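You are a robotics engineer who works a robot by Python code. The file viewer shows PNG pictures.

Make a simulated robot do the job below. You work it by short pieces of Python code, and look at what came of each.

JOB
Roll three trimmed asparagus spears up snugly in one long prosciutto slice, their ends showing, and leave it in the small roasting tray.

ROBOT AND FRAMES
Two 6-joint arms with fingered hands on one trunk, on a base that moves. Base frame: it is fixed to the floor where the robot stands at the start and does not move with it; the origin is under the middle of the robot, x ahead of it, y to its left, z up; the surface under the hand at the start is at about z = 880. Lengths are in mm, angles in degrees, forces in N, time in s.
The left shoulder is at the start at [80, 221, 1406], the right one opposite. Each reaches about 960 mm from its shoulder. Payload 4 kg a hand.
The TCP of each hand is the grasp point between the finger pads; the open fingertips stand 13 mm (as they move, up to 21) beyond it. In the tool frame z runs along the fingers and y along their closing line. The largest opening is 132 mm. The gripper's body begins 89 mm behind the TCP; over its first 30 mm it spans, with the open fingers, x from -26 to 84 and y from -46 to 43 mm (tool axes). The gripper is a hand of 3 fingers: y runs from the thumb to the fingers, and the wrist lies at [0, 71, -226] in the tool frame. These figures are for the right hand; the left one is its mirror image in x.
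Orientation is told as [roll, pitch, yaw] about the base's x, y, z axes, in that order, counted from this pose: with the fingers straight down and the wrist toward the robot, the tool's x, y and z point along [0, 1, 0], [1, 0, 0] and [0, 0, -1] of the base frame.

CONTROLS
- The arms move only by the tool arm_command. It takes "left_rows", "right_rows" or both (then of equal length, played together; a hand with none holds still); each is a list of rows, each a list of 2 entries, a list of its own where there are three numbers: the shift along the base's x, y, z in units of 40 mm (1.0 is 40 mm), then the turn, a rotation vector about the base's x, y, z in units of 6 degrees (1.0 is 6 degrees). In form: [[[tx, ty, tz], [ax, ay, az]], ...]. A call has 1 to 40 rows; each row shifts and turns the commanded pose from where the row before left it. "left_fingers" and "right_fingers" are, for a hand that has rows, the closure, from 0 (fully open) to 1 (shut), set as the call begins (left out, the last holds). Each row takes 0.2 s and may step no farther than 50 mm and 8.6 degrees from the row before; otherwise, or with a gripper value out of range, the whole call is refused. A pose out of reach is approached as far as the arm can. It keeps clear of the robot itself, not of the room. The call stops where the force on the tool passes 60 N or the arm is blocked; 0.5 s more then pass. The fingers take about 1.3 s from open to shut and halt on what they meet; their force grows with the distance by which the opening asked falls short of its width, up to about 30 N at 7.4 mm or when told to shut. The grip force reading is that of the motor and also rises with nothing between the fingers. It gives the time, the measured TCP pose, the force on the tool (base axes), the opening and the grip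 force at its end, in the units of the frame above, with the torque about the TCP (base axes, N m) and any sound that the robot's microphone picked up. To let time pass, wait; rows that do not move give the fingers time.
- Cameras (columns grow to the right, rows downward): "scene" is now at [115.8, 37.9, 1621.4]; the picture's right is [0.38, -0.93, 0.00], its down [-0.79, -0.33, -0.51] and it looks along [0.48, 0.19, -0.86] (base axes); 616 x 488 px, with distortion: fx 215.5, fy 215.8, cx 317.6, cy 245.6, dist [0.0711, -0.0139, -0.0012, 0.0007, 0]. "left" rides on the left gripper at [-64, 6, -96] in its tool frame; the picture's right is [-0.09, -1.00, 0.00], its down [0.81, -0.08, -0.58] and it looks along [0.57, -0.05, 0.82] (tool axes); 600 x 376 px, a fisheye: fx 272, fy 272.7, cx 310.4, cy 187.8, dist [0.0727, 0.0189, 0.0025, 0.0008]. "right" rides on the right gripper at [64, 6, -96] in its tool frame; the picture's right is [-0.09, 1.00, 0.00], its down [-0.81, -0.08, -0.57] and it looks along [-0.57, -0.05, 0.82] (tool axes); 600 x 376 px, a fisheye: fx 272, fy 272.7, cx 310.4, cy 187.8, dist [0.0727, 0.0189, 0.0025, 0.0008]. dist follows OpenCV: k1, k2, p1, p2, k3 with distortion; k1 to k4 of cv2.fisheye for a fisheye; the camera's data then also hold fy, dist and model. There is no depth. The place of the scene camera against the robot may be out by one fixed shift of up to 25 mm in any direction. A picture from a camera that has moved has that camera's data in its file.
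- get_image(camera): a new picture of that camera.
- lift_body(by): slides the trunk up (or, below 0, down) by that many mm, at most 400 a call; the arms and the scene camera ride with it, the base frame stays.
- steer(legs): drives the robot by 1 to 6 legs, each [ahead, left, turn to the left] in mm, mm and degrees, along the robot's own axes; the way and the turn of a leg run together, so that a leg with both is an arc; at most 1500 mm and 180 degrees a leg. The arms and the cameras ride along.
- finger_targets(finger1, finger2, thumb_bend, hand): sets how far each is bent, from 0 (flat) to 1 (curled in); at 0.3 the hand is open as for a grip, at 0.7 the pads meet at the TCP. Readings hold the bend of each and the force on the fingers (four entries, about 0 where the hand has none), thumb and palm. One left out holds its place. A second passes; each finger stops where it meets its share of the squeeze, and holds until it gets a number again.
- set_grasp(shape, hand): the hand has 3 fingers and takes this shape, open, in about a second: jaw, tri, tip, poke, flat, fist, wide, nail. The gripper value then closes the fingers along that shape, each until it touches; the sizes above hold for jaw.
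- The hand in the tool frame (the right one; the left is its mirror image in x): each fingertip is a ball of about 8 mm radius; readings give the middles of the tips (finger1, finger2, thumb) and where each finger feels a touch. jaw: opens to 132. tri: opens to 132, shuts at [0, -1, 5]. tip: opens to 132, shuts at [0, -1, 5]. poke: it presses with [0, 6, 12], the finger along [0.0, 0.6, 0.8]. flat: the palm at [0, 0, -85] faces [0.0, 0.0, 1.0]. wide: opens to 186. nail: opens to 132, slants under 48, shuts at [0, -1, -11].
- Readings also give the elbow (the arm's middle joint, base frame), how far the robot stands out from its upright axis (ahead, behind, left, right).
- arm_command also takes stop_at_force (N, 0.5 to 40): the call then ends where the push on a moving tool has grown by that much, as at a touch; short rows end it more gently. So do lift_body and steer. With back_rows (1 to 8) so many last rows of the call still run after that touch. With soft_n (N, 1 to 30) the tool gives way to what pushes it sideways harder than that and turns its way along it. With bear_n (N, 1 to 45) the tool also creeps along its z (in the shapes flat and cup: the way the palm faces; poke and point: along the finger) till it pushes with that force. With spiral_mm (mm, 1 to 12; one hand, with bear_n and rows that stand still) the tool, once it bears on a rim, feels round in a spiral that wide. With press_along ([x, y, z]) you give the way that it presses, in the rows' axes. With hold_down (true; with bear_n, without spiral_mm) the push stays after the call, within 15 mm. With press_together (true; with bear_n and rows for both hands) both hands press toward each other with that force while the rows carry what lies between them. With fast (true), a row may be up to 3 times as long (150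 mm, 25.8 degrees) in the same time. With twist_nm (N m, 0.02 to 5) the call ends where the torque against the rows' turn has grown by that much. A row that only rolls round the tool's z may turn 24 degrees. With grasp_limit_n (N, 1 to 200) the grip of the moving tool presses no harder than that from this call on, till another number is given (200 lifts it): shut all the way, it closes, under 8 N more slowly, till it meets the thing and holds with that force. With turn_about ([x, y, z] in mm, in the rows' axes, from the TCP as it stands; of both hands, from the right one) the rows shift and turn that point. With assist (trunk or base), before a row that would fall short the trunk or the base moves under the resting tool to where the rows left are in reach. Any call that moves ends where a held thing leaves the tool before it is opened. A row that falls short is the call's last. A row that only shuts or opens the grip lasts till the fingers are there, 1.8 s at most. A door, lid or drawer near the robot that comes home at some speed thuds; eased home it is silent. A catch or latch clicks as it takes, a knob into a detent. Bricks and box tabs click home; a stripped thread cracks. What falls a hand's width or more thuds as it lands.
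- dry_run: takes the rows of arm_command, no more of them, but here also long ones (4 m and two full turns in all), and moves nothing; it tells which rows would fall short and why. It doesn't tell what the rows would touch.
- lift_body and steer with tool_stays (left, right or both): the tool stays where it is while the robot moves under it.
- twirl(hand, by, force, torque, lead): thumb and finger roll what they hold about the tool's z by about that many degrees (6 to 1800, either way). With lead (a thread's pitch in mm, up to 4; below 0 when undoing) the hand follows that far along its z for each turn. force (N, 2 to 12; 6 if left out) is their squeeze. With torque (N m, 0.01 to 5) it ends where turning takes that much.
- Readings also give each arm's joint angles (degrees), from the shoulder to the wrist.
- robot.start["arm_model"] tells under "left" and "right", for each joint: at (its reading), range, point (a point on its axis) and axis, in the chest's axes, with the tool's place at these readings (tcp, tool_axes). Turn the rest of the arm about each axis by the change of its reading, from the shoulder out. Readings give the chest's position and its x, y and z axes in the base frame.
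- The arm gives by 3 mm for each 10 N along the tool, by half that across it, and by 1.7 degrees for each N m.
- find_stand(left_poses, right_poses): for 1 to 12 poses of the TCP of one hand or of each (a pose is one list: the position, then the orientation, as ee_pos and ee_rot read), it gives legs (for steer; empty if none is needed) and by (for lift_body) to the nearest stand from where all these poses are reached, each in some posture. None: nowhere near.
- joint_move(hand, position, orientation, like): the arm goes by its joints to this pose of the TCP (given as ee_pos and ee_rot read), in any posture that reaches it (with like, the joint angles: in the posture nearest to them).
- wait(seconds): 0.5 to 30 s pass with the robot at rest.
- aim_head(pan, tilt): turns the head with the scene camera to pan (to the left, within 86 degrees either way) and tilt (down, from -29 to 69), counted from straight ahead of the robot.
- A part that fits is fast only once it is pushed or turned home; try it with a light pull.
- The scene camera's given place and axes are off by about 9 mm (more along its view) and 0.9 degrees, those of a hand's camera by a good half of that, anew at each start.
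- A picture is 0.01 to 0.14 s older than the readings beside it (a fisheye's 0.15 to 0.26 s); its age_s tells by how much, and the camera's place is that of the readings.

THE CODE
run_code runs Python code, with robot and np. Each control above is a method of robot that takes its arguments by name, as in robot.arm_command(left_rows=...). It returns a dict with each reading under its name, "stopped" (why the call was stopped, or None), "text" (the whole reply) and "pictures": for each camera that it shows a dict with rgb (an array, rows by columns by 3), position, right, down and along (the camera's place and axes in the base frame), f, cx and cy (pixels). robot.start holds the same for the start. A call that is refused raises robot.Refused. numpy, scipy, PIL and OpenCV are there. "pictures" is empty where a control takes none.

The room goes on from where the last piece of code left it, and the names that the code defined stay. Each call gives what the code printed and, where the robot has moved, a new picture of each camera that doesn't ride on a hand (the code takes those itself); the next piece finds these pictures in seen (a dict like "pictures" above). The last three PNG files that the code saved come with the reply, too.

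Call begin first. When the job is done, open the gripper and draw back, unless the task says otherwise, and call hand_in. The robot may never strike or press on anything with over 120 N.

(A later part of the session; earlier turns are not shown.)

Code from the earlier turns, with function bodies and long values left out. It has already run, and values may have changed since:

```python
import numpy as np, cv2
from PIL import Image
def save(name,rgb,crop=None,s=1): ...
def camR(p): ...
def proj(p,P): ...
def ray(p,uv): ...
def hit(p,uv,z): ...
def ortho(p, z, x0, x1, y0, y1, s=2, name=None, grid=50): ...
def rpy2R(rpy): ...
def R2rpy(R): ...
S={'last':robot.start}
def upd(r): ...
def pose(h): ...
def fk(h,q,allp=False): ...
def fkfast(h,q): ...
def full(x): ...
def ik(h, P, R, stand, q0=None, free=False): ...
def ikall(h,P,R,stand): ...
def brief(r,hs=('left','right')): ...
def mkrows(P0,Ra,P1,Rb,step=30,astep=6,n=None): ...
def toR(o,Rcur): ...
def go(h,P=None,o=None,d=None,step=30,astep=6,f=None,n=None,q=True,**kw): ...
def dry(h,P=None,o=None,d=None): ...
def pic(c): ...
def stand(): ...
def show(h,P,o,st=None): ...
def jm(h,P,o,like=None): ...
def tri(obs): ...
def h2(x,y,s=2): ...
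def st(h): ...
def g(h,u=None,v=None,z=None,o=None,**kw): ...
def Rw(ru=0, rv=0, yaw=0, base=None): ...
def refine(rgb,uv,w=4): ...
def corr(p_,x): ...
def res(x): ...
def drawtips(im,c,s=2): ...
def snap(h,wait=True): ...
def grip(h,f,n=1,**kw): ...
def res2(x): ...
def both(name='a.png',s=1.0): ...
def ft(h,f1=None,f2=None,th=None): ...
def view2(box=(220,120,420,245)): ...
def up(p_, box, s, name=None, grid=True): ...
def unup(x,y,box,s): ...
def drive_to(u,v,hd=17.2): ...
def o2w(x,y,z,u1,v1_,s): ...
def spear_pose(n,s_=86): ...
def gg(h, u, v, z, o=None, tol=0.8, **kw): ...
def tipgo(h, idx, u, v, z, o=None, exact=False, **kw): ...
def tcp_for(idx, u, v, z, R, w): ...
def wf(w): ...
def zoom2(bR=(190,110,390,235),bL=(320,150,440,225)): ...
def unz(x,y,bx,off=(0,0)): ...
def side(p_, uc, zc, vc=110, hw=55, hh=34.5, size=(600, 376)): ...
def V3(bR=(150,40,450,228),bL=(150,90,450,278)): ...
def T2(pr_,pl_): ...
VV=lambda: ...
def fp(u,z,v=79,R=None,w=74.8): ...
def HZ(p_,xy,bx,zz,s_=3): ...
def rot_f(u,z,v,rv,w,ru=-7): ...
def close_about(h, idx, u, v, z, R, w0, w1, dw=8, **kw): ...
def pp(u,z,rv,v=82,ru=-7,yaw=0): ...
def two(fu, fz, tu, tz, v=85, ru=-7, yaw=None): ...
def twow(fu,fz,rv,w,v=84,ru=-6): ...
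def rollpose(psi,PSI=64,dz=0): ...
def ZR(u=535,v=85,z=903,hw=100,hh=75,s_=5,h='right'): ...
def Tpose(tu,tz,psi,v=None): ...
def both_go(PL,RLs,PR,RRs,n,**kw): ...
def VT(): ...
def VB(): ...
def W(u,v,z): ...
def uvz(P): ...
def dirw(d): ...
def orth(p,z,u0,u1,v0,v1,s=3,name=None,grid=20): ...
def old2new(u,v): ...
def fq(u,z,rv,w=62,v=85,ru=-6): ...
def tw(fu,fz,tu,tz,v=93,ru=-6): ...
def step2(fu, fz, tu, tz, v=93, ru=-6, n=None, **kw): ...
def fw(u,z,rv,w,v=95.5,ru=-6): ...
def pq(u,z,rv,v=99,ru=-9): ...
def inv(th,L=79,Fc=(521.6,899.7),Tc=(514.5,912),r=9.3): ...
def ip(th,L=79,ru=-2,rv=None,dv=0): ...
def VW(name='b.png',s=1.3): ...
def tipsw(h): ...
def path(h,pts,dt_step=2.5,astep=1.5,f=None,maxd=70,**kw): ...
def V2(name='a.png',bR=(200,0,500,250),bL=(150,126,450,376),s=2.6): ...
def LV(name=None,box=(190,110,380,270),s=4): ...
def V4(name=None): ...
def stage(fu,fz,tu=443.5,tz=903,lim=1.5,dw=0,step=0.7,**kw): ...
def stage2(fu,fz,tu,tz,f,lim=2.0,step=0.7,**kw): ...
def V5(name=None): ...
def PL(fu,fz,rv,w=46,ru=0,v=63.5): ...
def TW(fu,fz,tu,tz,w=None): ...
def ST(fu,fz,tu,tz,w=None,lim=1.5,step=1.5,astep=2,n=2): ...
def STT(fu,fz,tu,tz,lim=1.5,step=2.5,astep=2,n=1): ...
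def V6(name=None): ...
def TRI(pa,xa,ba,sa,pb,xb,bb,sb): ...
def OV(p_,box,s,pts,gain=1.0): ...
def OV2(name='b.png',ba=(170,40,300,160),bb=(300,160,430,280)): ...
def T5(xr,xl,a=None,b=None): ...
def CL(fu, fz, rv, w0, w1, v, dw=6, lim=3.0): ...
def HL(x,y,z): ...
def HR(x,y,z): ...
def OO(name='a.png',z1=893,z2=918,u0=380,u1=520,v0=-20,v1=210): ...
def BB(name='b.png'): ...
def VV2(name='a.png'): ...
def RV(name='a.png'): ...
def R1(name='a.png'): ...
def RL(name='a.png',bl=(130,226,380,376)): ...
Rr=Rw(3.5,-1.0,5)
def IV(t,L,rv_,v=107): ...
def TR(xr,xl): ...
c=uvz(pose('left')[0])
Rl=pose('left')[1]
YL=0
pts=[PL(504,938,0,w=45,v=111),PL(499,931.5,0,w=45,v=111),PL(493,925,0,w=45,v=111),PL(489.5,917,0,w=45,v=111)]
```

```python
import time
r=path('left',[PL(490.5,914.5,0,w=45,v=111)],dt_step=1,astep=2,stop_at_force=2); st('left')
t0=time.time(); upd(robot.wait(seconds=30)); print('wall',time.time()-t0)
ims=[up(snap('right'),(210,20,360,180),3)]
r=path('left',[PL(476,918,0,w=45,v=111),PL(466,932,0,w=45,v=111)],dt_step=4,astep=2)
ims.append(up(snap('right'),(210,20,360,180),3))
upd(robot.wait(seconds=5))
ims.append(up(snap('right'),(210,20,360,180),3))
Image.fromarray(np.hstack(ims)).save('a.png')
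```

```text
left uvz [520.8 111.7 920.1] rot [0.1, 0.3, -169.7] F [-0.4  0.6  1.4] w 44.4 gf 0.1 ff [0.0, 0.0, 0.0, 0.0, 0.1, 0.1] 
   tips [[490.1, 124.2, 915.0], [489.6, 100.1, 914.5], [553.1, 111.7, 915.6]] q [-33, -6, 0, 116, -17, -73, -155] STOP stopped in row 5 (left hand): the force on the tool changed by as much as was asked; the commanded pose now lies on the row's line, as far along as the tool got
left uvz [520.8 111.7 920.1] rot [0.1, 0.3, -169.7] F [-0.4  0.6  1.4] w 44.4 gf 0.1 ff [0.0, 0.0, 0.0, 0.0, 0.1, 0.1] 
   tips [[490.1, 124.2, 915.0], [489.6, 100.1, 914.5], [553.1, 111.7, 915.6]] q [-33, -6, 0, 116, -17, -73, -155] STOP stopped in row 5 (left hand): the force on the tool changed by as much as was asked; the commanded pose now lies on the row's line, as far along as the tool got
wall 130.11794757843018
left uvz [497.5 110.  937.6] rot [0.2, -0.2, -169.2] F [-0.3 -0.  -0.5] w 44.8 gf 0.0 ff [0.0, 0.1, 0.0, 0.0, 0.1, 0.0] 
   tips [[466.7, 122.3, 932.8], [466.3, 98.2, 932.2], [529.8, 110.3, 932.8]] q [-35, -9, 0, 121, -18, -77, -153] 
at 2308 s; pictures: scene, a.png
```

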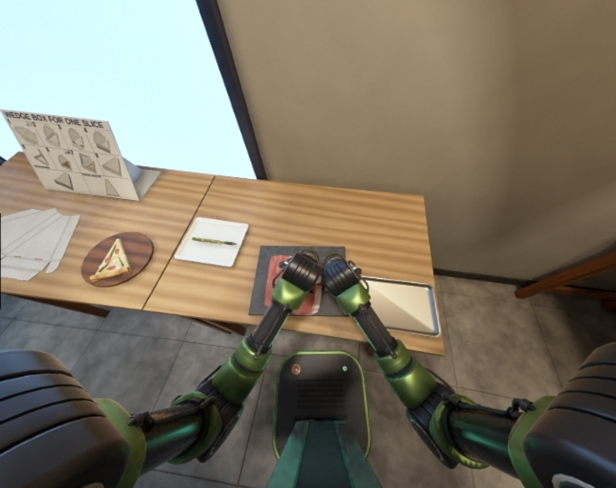

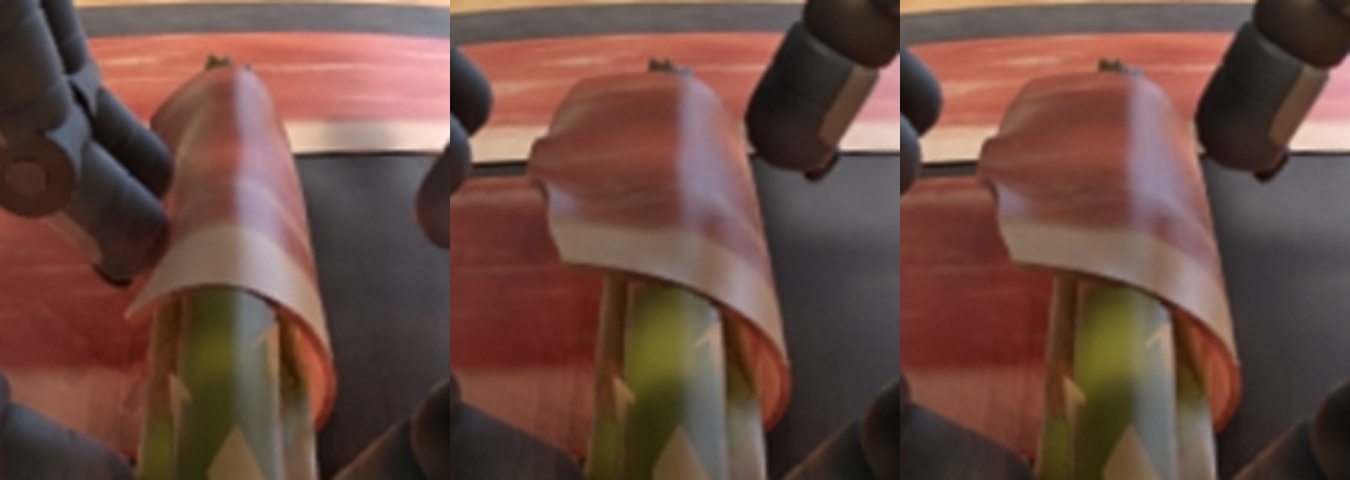

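```python
def PRESS(v=111,zend=915.5):
    pts=[PL(486,946,0,w=45,v=v),PL(501,940,0,w=45,v=v),PL(498,931,0,w=45,v=v),PL(492.5,924.5,0,w=45,v=v),PL(489,918,0,w=45,v=v)]
    r=path('left',pts,dt_step=2.5,astep=2)
    r=path('left',[PL(490,zend,0,w=45,v=v)],dt_step=1,astep=2,stop_at_force=2); st('left')
PRESS()
ims=[up(snap('right'),(210,20,360,180),3)]
for i in range(2): upd(robot.wait(seconds=30))
Image.fromarray(np.hstack(ims)).save('a.png')
```

```text
left uvz [518.3 111.4 922.8] rot [-0.2, -0.1, -169.6] F [-0.   0.5  0.1] w 44.7 gf 0.1 ff [0.1, 0.0, 0.0, 0.0, 0.1, 0.0] 
   tips [[487.6, 123.8, 918.0], [487.8, 99.2, 918.2], [550.6, 111.4, 918.0]] q [-33, -6, 0, 116, -17, -74, -155] 
left uvz [520.4 111.6 920.5] rot [-0.2, -0.1, -169.6] F [-0.9 -0.2  0.3] w 44.7 gf 0.0 ff [0.0, 0.0, 0.0, 0.0, 0.1, 0.1] 
   tips [[489.7, 124.1, 915.7], [490.0, 99.5, 915.9], [552.7, 111.6, 915.7]] q [-33, -6, 0, 116, -17, -73, -155] 
left uvz [520.4 111.6 920.5] rot [-0.2, -0.1, -169.6] F [-0.9 -0.2  0.3] w 44.7 gf 0.0 ff [0.0, 0.0, 0.0, 0.0, 0.1, 0.1] 
   tips [[489.7, 124.1, 915.7], [490.0, 99.5, 915.9], [552.7, 111.6, 915.7]] q [-33, -6, 0, 116, -17, -73, -155] 
at 2378 s; pictures: scene, a.png
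```

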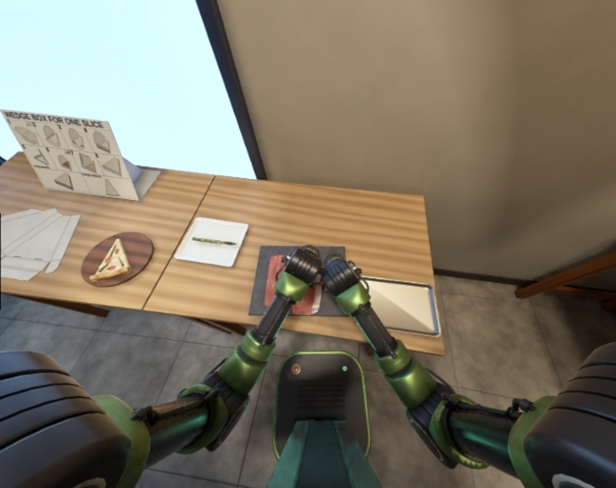

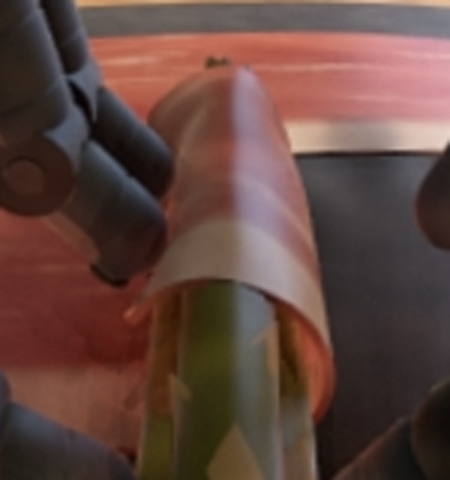

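```python
for i in range(2): upd(robot.wait(seconds=30))
r=path('left',[PL(476,918,0,w=45,v=111),PL(466,932,0,w=45,v=111)],dt_step=4,astep=2)
ims.append(up(snap('right'),(210,20,360,180),3))
upd(robot.wait(seconds=5))
ims.append(up(snap('right'),(210,20,360,180),3))
Image.fromarray(np.hstack(ims)).save('a.png')
```

```text
left uvz [497.4 110.6 936.2] rot [0.2, 0.0, -169.7] F [-0.1 -0.6  0. ] w 44.6 gf 0.0 ff [0.0, 0.0, 0.0, 0.0, 0.0, 0.0] 
   tips [[466.6, 122.9, 930.1], [465.7, 98.6, 931.0], [529.7, 110.5, 931.5]] q [-35, -9, 0, 121, -18, -76, -154] 
at 2450 s; pictures: scene, a.png
```

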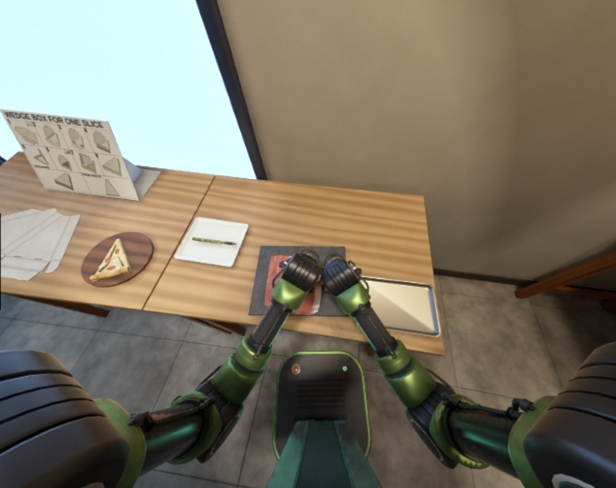

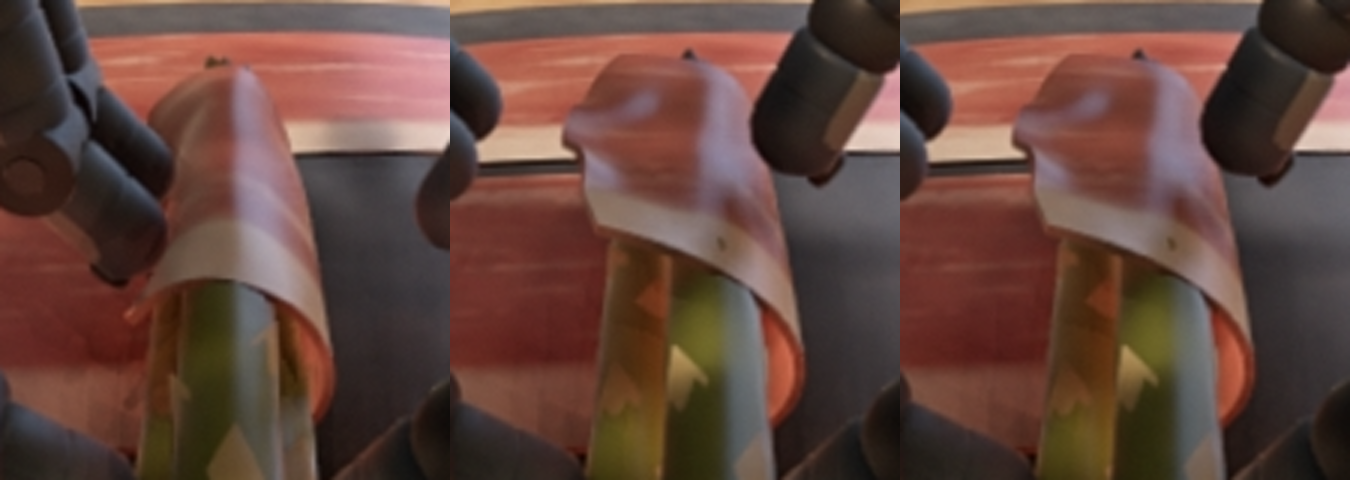

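```python
st('right'); st('left')
a=snap('right'); b=snap('left',False); S['R'],S['L']=a,b
Image.fromarray(np.hstack([up(a,(180,20,420,300),2.6),up(b,(170,116,430,376),2.8)])).save('a.png')
```

```text
right uvz [508.6  39.  908.9] rot [-3.7, 1.3, -164.6] F [-0.4 -0.8  0.5] w 26.7 gf 6.2 ff [2.2, 3.2, 0.1, 0.1, 5.2, 0.0] 
   tips [[487.6, 26.4, 901.2], [487.4, 49.3, 904.7], [528.3, 40.7, 906.2]] q [-34, -11, 0, 118, -22, -71, -143] 
left uvz [497.6 110.3 936.1] rot [0.2, 0.0, -169.7] F [ 0.2 -0.5  0.3] w 44.6 gf 0.1 ff [0.0, 0.0, 0.0, 0.0, 0.0, 0.0] 
   tips [[466.9, 122.6, 930.0], [466.0, 98.3, 930.9], [529.9, 110.3, 931.4]] q [-35, -9, 0, 121, -18, -76, -154]
at 2453 s; pictures: scene, a.png
```

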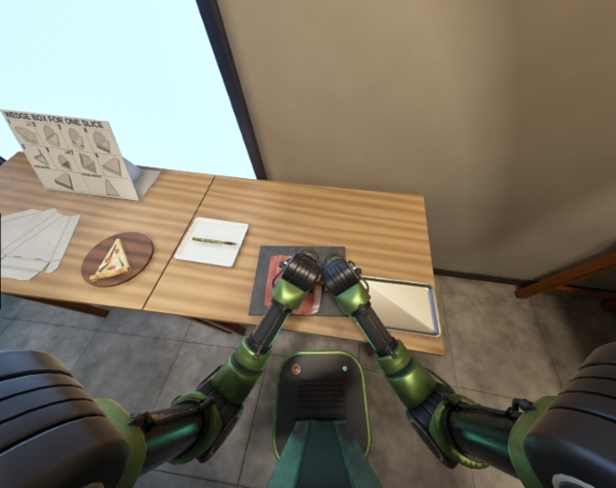

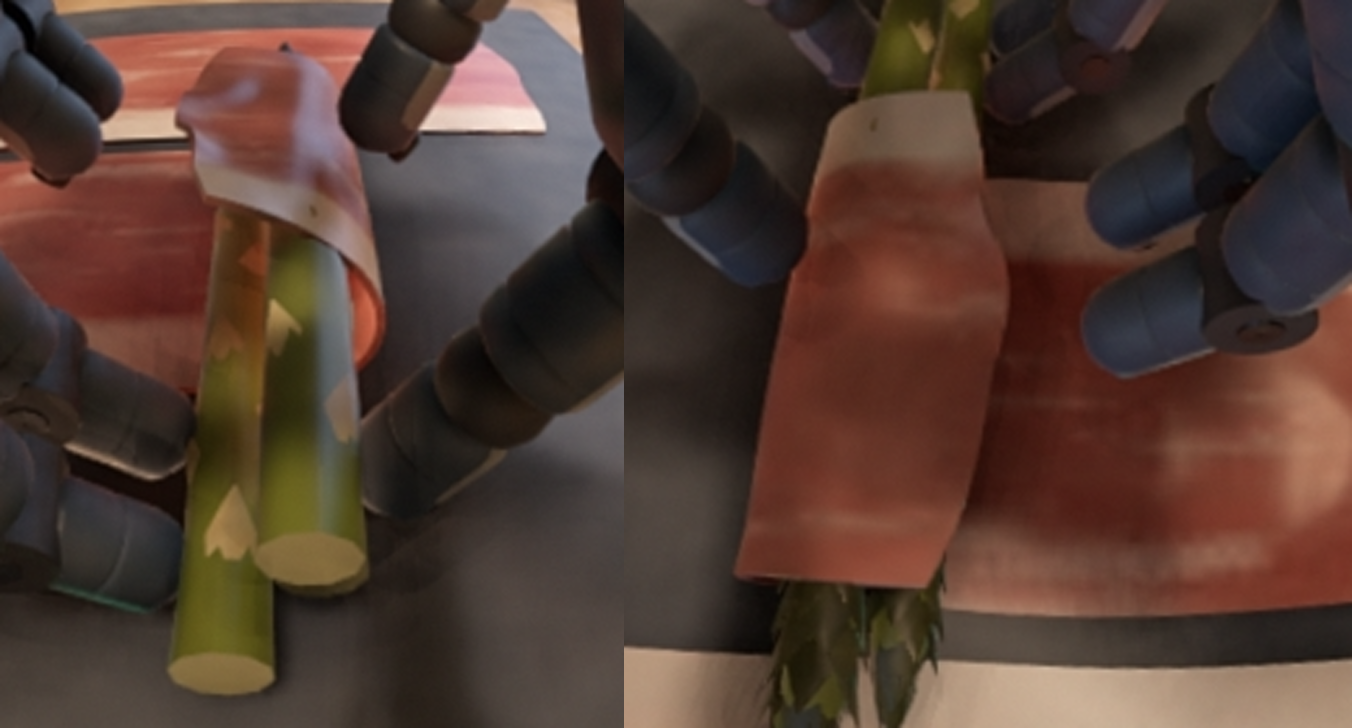

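```python
def PT(tu,tz,rv=0,w=45,v=111):
    R=Rw(0,rv,YL); return (*tcp_for(2,tu,v,tz,R,w),R)
r=path('left',[PT(539,928),PT(538,917)],dt_step=2.5)
r=path('left',[PT(530,918.5),PT(525,921)],dt_step=1,stop_at_force=2); st('left')
def RL2(name='a.png'):
    a=snap('right'); b=snap('left',False); S['R'],S['L']=a,b
    Image.fromarray(np.hstack([up(a,(180,20,420,300),2.6),up(b,(170,116,430,376),2.8)])).save(name)
RL2()
```

```text
left uvz [508.  110.  920.9] rot [0.2, -0.1, -169.2] F [ 0.5  0.  -0.6] w 44.6 gf 0.0 ff [0.0, 0.0, 0.0, 0.0, 0.0, 0.1] 
   tips [[477.2, 122.0, 914.8], [476.5, 97.7, 915.8], [540.3, 110.3, 916.1]] q [-34, -8, 0, 118, -18, -74, -153] 
left uvz [493.8 112.4 924.7] rot [-0.2, 0.2, -169.5] F [-0.5 -0.8  0.5] w 45.0 gf 0.0 ff [0.1, 0.0, 0.0, 0.1, 0.0, 0.0] 
   tips [[463.1, 124.7, 918.5], [462.3, 100.4, 919.3], [526.2, 112.6, 920.1]] q [-35, -10, 0, 120, -19, -74, -152] 
left uvz [493.8 112.4 924.7] rot [-0.2, 0.2, -169.5] F [-0.5 -0.8  0.5] w 45.0 gf 0.0 ff [0.1, 0.0, 0.0, 0.1, 0.0, 0.0] 
   tips [[463.1, 124.7, 918.5], [462.3, 100.4, 919.3], [526.2, 112.6, 920.1]] q [-35, -10, 0, 120, -19, -74, -152]
at 2463 s; pictures: scene, a.png
```

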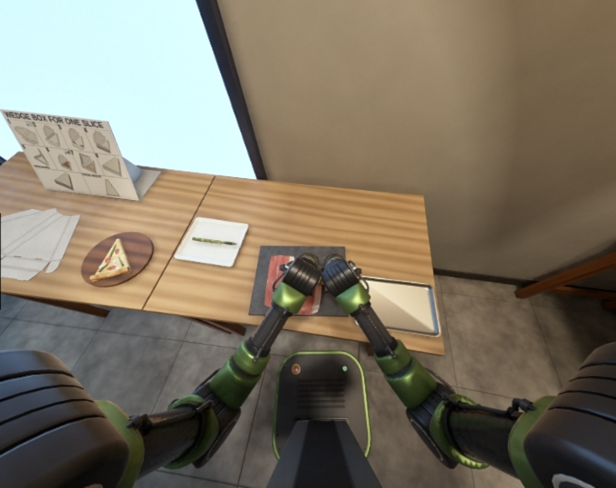

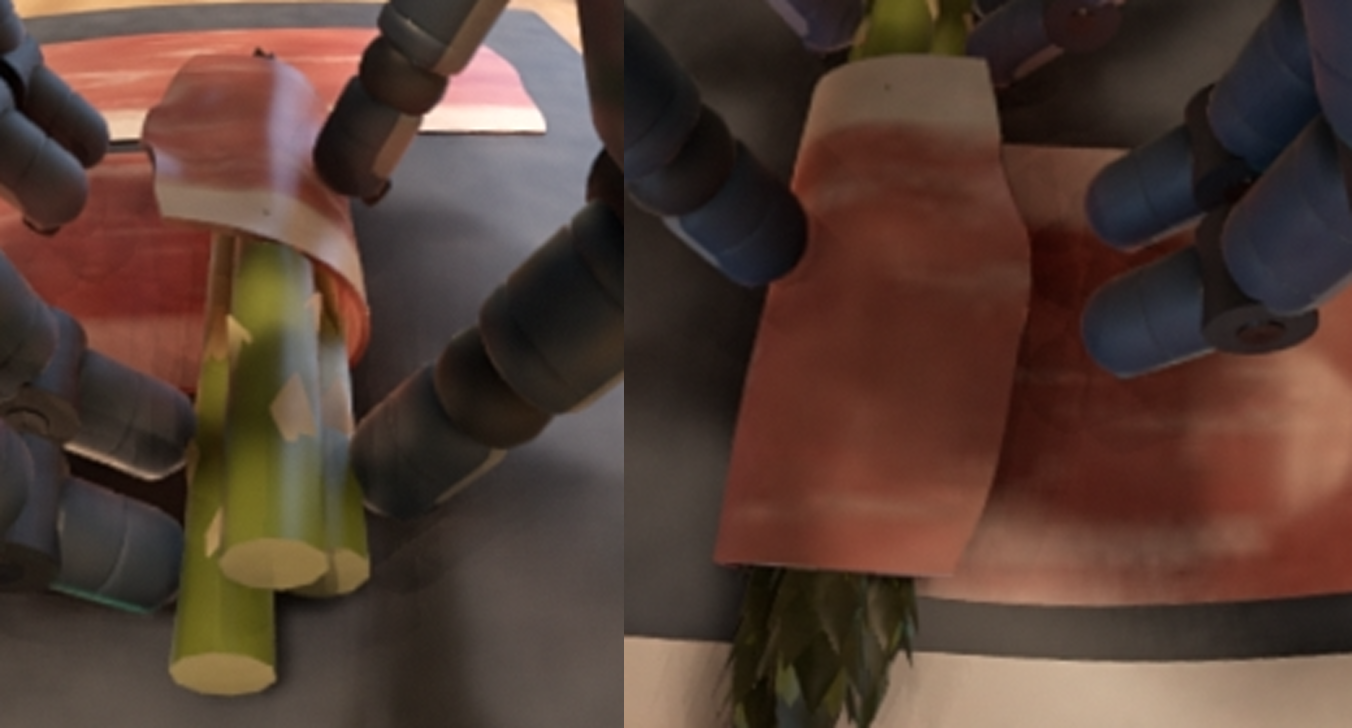

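```python
c=uvz(pose('left')[0]); Rl=pose('left')[1]
both_go((c[0]-12,111,c[2]+0.5),Rl,(496.3,38,909.3),Rr,10)
RL2()
```

```text
left uvz [481.8 108.6 926.1] rot [-0.2, 0.2, -169.5] F [-0.5 -0.6 -0.5] w 45.0 gf 0.1 ff [0.1, 0.0, 0.0, 0.0, 0.0, 0.0] 
   tips [[451.1, 120.8, 919.9], [450.3, 96.5, 920.7], [514.2, 108.7, 921.5]] q [-36, -11, 0, 122, -20, -75, -151] 
right uvz [496.   37.9 909.3] rot [-3.7, 1.3, -164.6] F [ 0.8 -0.1 -0.2] w 26.7 gf 5.6 ff [1.9, 3.3, 0.0, 0.1, 5.2, 0.0] 
   tips [[475.0, 25.3, 901.6], [474.8, 48.2, 905.1], [515.7, 39.6, 906.6]] q [-35, -12, 0, 119, -22, -72, -141]
at 2468 s; pictures: scene, a.png
```

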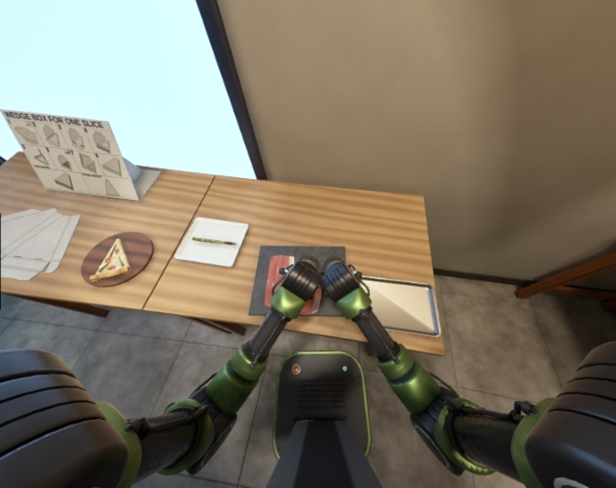

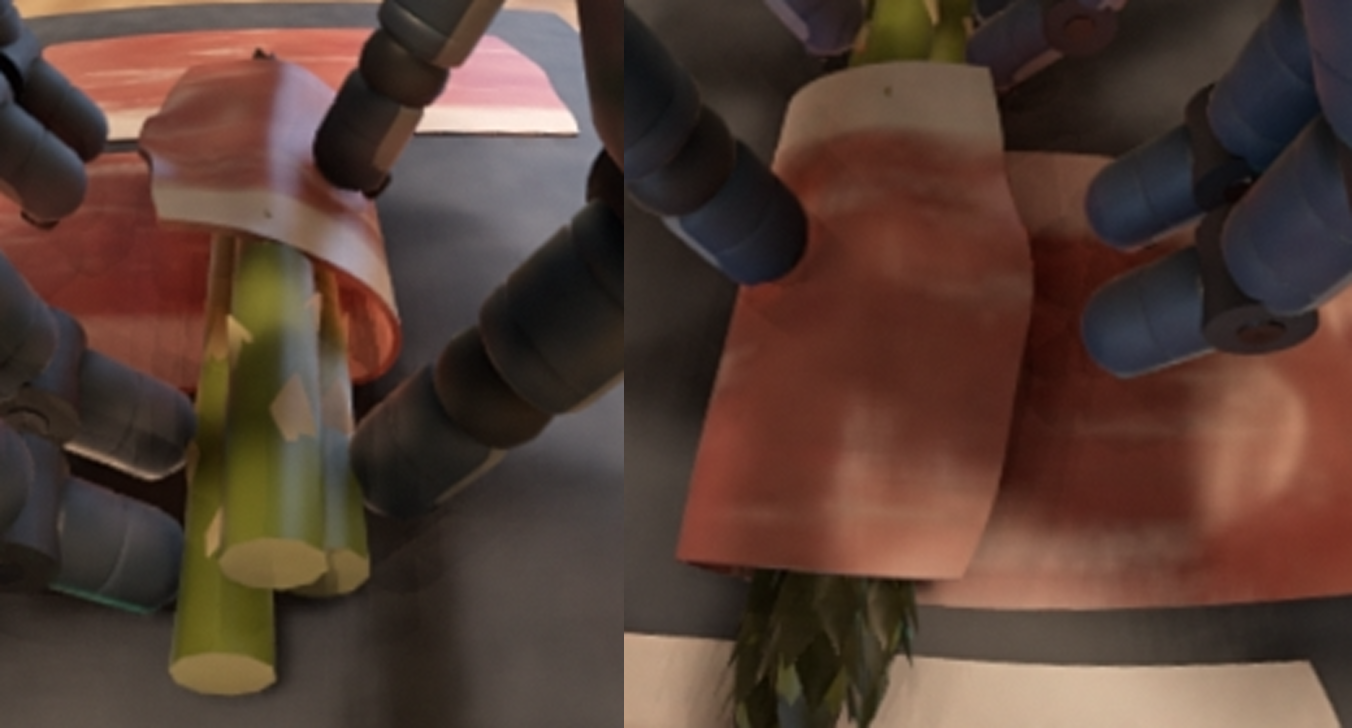

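```python
def STROKE(cu,v=111,last=True):
    # cu: u of the top spear's middle
    d=cu-508.8
    pts=[PL(486+d,946,0,w=45,v=v),PL(505+d,940,0,w=45,v=v),PL(503+d,932,0,w=45,v=v),PL(497+d,928,0,w=45,v=v),PL(491.5+d,923,0,w=45,v=v),PL(488+d,916,0,w=45,v=v)]
    if last: pts+=[PL(485+d,909,0,w=45,v=v)]
    r=path('left',pts,dt_step=2.5,astep=2); st('left')
r=path('left',[PT(522,928),PT(522,946)],dt_step=4)
STROKE(496.1)
RL2('b.png')
r=path('left',[PL(460,910,0,w=45,v=111),PL(452,935,0,w=45,v=111)],dt_step=4,astep=2)
RL2()
```

```text
left uvz [491.2 111.7 949.6] rot [-0.2, 0.2, -169.5] F [-0.8 -0.7 -0.3] w 45.0 gf 0.1 ff [0.0, 0.0, 0.0, 0.1, 0.0, 0.1] 
   tips [[460.4, 123.9, 943.4], [459.6, 99.6, 944.2], [523.5, 111.8, 945.0]] q [-35, -9, 0, 124, -18, -78, -154] 
left uvz [500.9 110.9 914.2] rot [0.4, -0.4, -169.4] F [ 0.9  0.2 -0.3] w 45.0 gf 0.0 ff [0.0, 0.1, 0.0, 0.0, 0.0, 0.0] 
   tips [[470.0, 123.0, 908.2], [469.3, 98.7, 909.3], [533.2, 111.1, 909.3]] q [-34, -9, 0, 117, -17, -72, -153] 
left uvz [500.9 110.9 914.2] rot [0.4, -0.4, -169.4] F [ 0.9  0.2 -0.3] w 45.0 gf 0.0 ff [0.0, 0.1, 0.0, 0.0, 0.0, 0.0] 
   tips [[470.0, 123.0, 908.2], [469.3, 98.7, 909.3], [533.2, 111.1, 909.3]] q [-34, -9, 0, 117, -17, -72, -153] 
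left uvz [483.5 110.4 939.1] rot [-0.2, 0.0, -169.5] F [-0.2 -0.2 -0.7] w 45.0 gf 0.0 ff [0.1, 0.0, 0.0, 0.0, 0.0, 0.1] 
   tips [[452.7, 122.6, 933.0], [451.9, 98.3, 933.9], [515.8, 110.5, 934.4]] q [-36, -10, 0, 123, -19, -77, -152]
at 2485 s; pictures: scene, b.png, a.png
```

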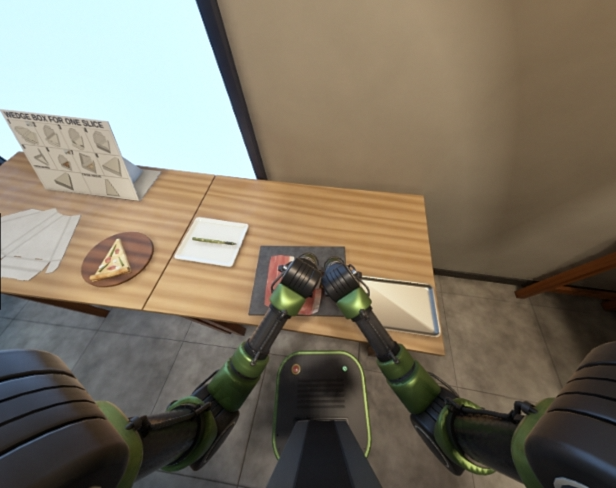

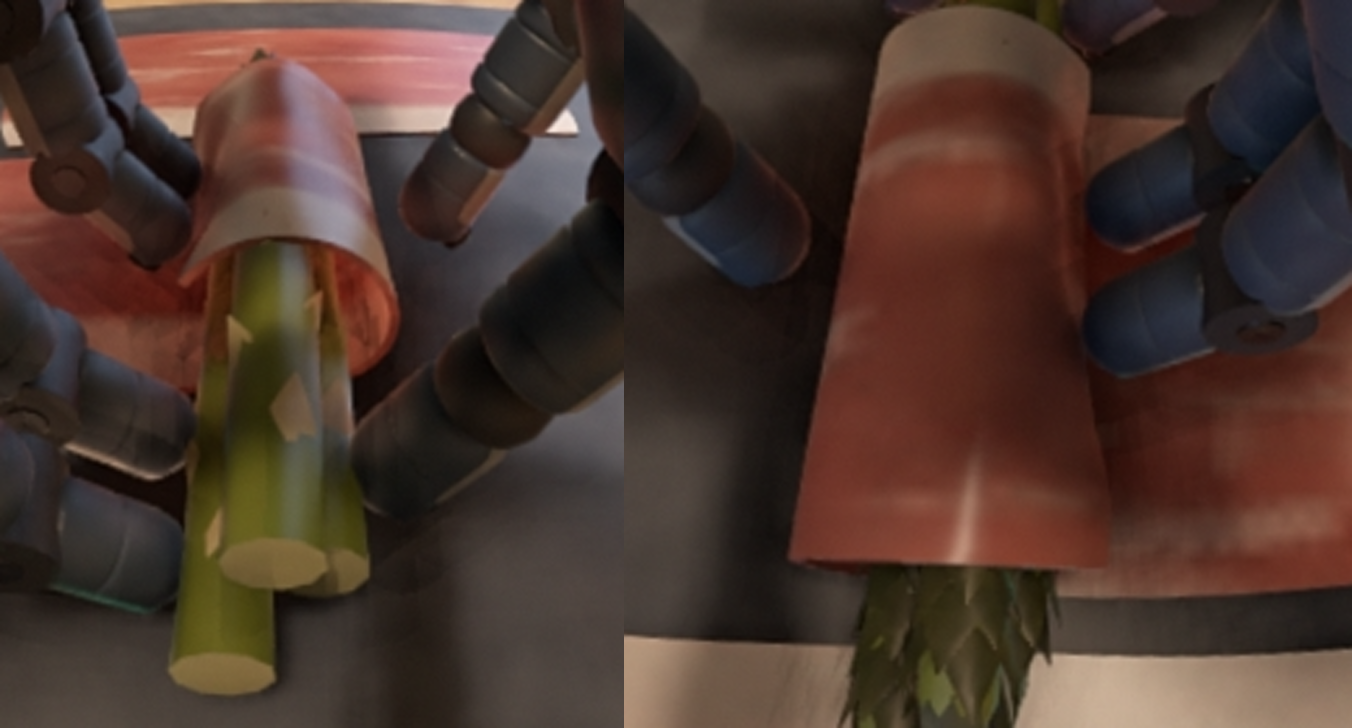

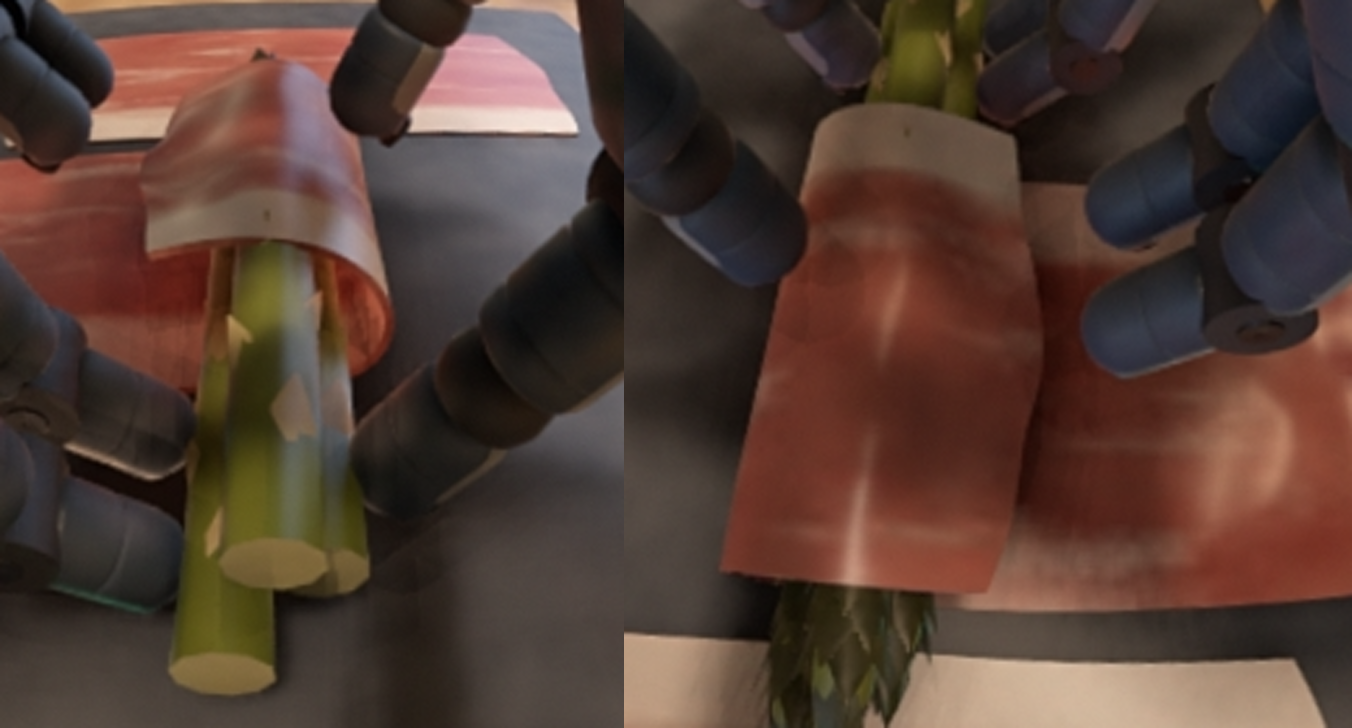

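```python
r=path('left',[PT(534,934,w=60),PT(536,905,w=60)],dt_step=4,f=wf(60))
r=path('left',[PT(522.5,905.5,w=60),PT(519.5,912,w=60),PT(515,920,w=60),PT(510,927,w=60)],dt_step=1.5,stop_at_force=3); st('left')
RL2('b.png')
r=path('left',[PT(516,942,w=60)],dt_step=3)
RL2()
```

```text
left uvz [497.1 110.6 909.7] rot [-0.2, 0.0, -169.5] F [-0.2 -0.6  0.4] w 60.1 gf 0.1 ff [0.0, 0.0, 0.0, 0.1, 0.0, 0.0] 
   tips [[459.4, 122.3, 904.8], [460.4, 98.1, 904.8], [536.7, 111.3, 906.4]] q [-35, -10, 0, 117, -19, -72, -152] 
left uvz [473.2 111.  929.8] rot [0.4, -0.2, -169.5] F [ 0.7 -0.2 -0.2] w 60.1 gf 0.1 ff [0.1, 0.1, 0.1, 0.0, 0.1, 0.0] 
   tips [[435.5, 122.6, 925.0], [436.5, 98.4, 925.1], [512.8, 111.7, 926.4]] q [-37, -12, 0, 123, -19, -75, -151] 
left uvz [473.2 111.  929.8] rot [0.4, -0.2, -169.5] F [ 0.7 -0.2 -0.2] w 60.1 gf 0.1 ff [0.1, 0.1, 0.1, 0.0, 0.1, 0.0] 
   tips [[435.5, 122.6, 925.0], [436.5, 98.4, 925.1], [512.8, 111.7, 926.4]] q [-37, -12, 0, 123, -19, -75, -151] 
left uvz [477.4 113.1 945.6] rot [-0.3, 0.4, -169.5] F [-0.2 -0.2 -0.5] w 60.1 gf 0.0 ff [0.1, 0.0, 0.0, 0.0, 0.0, 0.0] 
   tips [[439.7, 124.8, 940.5], [440.7, 100.6, 940.4], [517.0, 113.8, 942.6]] q [-37, -11, 0, 125, -19, -78, -152]
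at 2500 s; pictures: scene, b.png, a.png
```

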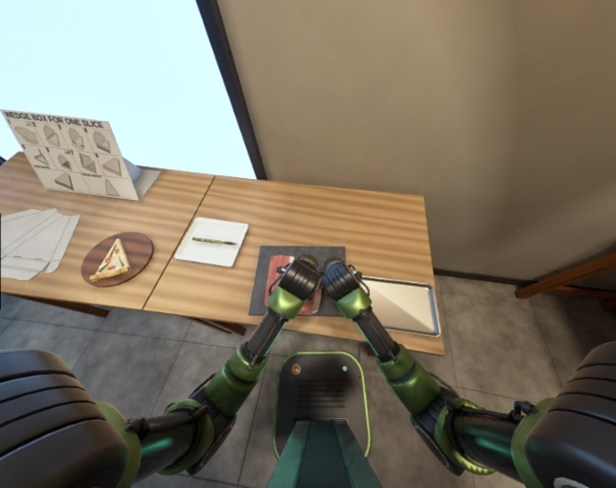

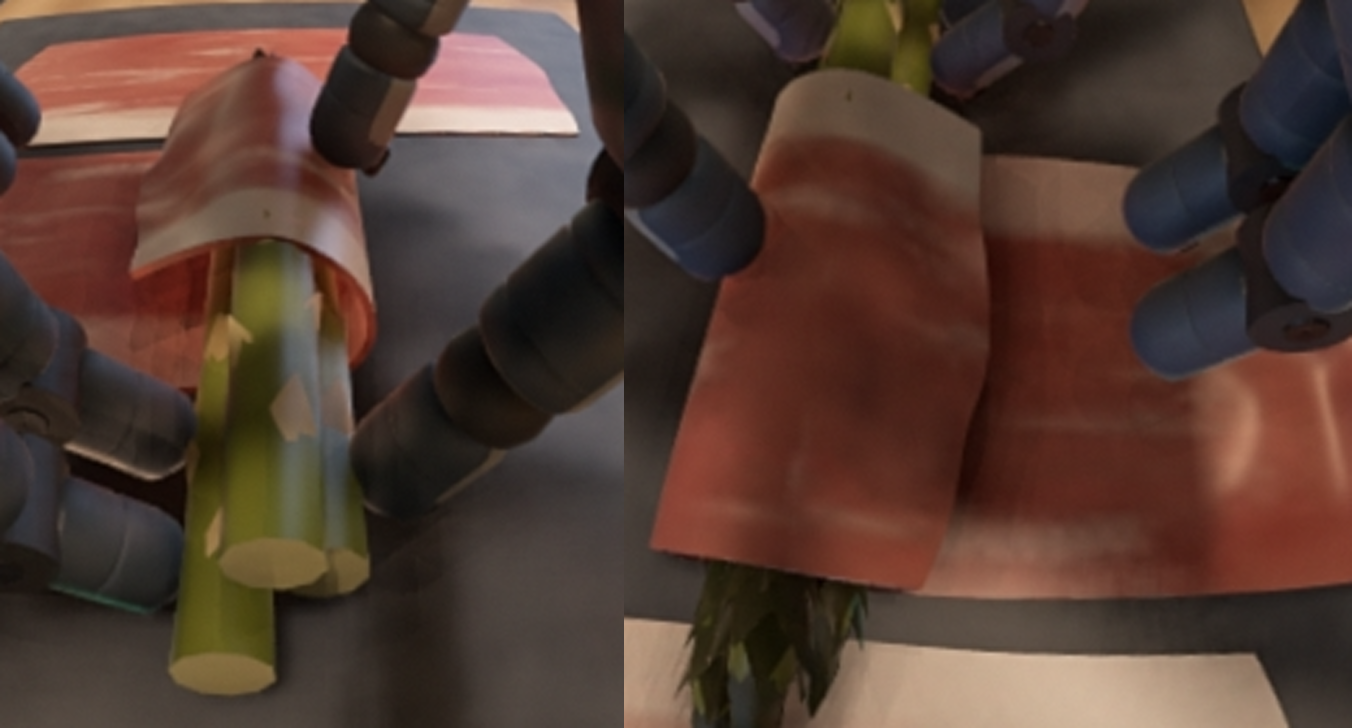

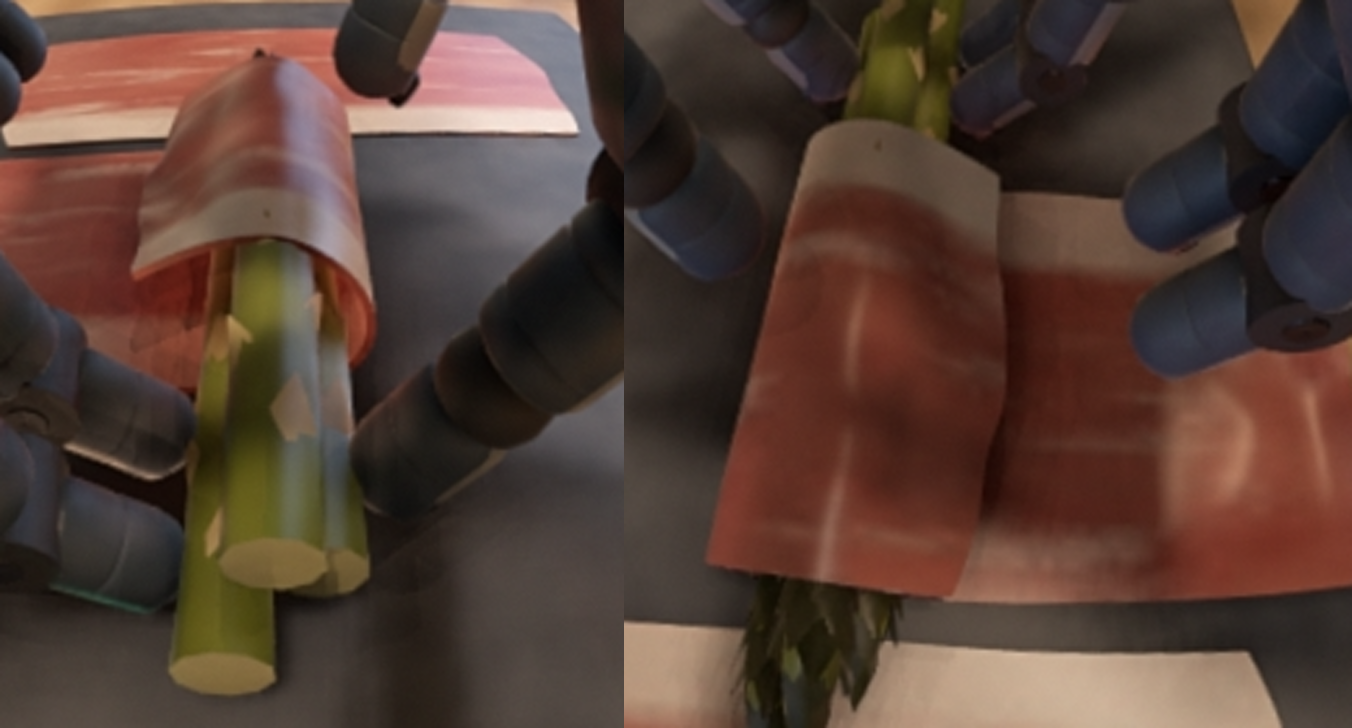

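```python
r=path('left',[PL(470,946,0,w=45,v=111)],dt_step=4,f=wf(45),grasp_limit_n=1.0)
pts=[PL(488,940,0,w=45,v=111),PL(488,930,0,w=45,v=111),PL(481,924,0,w=45,v=111),PL(477.5,916,0,w=45,v=111)]
r=path('left',pts,dt_step=2.5,astep=2); st('left')
def Z2(): return up(snap('right'),(200,40,360,200),3)
ims=[Z2()]
r=path('left',[PL(476,910.5,0,w=45,v=111),PL(474,905.5,0,w=45,v=111)],dt_step=1.2,astep=2); st('left'); st('right')
ims.append(Z2()); S['L']=snap('left',False); ims.append(up(S['L'],(260,176,420,336),3))
Image.fromarray(np.hstack(ims)).save('a.png')
```

```text
left uvz [500.1 109.5 951.2] rot [0.0, -0.1, -169.6] F [ 0.3 -0.2 -0.2] w 45.5 gf 0.0 ff [0.1, 0.0, 0.0, 0.0, 0.1, 0.0] 
   tips [[469.2, 121.9, 946.4], [469.5, 98.0, 946.9], [532.1, 109.2, 946.9]] q [-35, -7, 0, 122, -18, -79, -154] 
left uvz [507.7 111.5 919.5] rot [-0.1, -0.1, -169.6] F [-0.2 -0.1  0.2] w 45.0 gf 0.1 ff [0.0, 0.0, 0.0, 0.0, 0.0, 0.0] 
   tips [[476.8, 124.0, 914.7], [477.1, 100.1, 915.1], [539.7, 111.3, 915.2]] q [-34, -8, 0, 117, -18, -74, -154] 
left uvz [507.7 111.5 919.5] rot [-0.1, -0.1, -169.6] F [-0.2 -0.1  0.2] w 45.0 gf 0.1 ff [0.0, 0.0, 0.0, 0.0, 0.0, 0.0] 
   tips [[476.8, 124.0, 914.7], [477.1, 100.1, 915.1], [539.7, 111.3, 915.2]] q [-34, -8, 0, 117, -18, -74, -154] 
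left uvz [505.3 109.2 912.6] rot [0.3, 0.1, -169.5] F [-0.3 -0.7  1.1] w 45.4 gf 0.2 ff [0.0, 0.0, 0.0, 0.1, 0.0, 0.0] 
   tips [[474.5, 121.6, 907.6], [474.8, 97.7, 908.2], [537.4, 109.0, 908.5]] q [-34, -9, 0, 117, -18, -72, -153] 
left uvz [505.3 109.2 912.6] rot [0.3, 0.1, -169.5] F [-0.3 -0.7  1.1] w 45.4 gf 0.2 ff [0.0, 0.0, 0.0, 0.1, 0.0, 0.0] 
   tips [[474.5, 121.6, 907.6], [474.8, 97.7, 908.2], [537.4, 109.0, 908.5]] q [-34, -9, 0, 117, -18, -72, -153] 
right uvz [495.7  37.5 908.4] rot [-3.7, 1.4, -164.6] F [ 0.2 -1.2  1.1] w 25.8 gf 5.6 ff [1.7, 2.1, 0.0, 0.0, 4.5, 0.1] 
   tips [[475.6, 24.8, 901.1], [475.7, 47.8, 904.0], [515.1, 39.1, 906.3]] q [-36, -12, 0, 119, -22, -72, -141]
at 2513 s; pictures: scene, a.png
```

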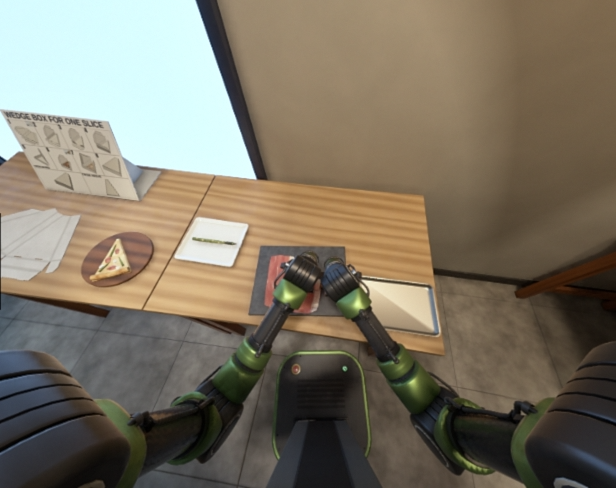

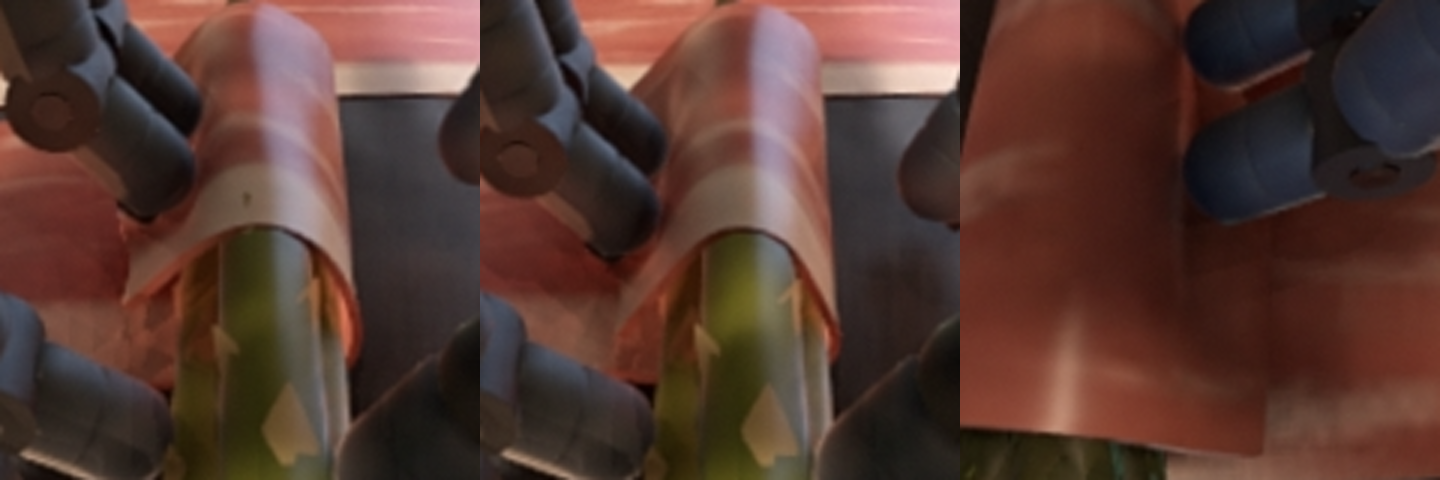

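```python
a=snap('right'); b=snap('left',False); S['R'],S['L']=a,b
def HV(p_,xy,bx,s_,vv):
    d=np.array(ray(p_,unup(*xy,bx,s_))).reshape(-1)[:3]; o=uvz(p_['position']); d=uvz(np.array(p_['position'])+d)-o
    return np.round(o+d*(vv-o[1])/d[1],1)
print([HV(a,(137,340),(200,40,360,200),3,vv) for vv in (64,68,72)])
print([HZ(b,(305,455),(260,176,420,336),zz,3) for zz in (894,900)])
Image.fromarray(np.hstack([OV(a,(210,80,330,200),6,[],1.5),OV(b,(290,220,410,340),6,[],2.0)])).save('a.png')
```

```text
[array([479.7,  64. , 908.6]), array([478.9,  68. , 904.7]), array([478.2,  72. , 900.9])]
[array([467.8, 161.4, 894. ]), array([469.3, 162.2, 900. ])]
at 2517 s; pictures: scene, a.png
```

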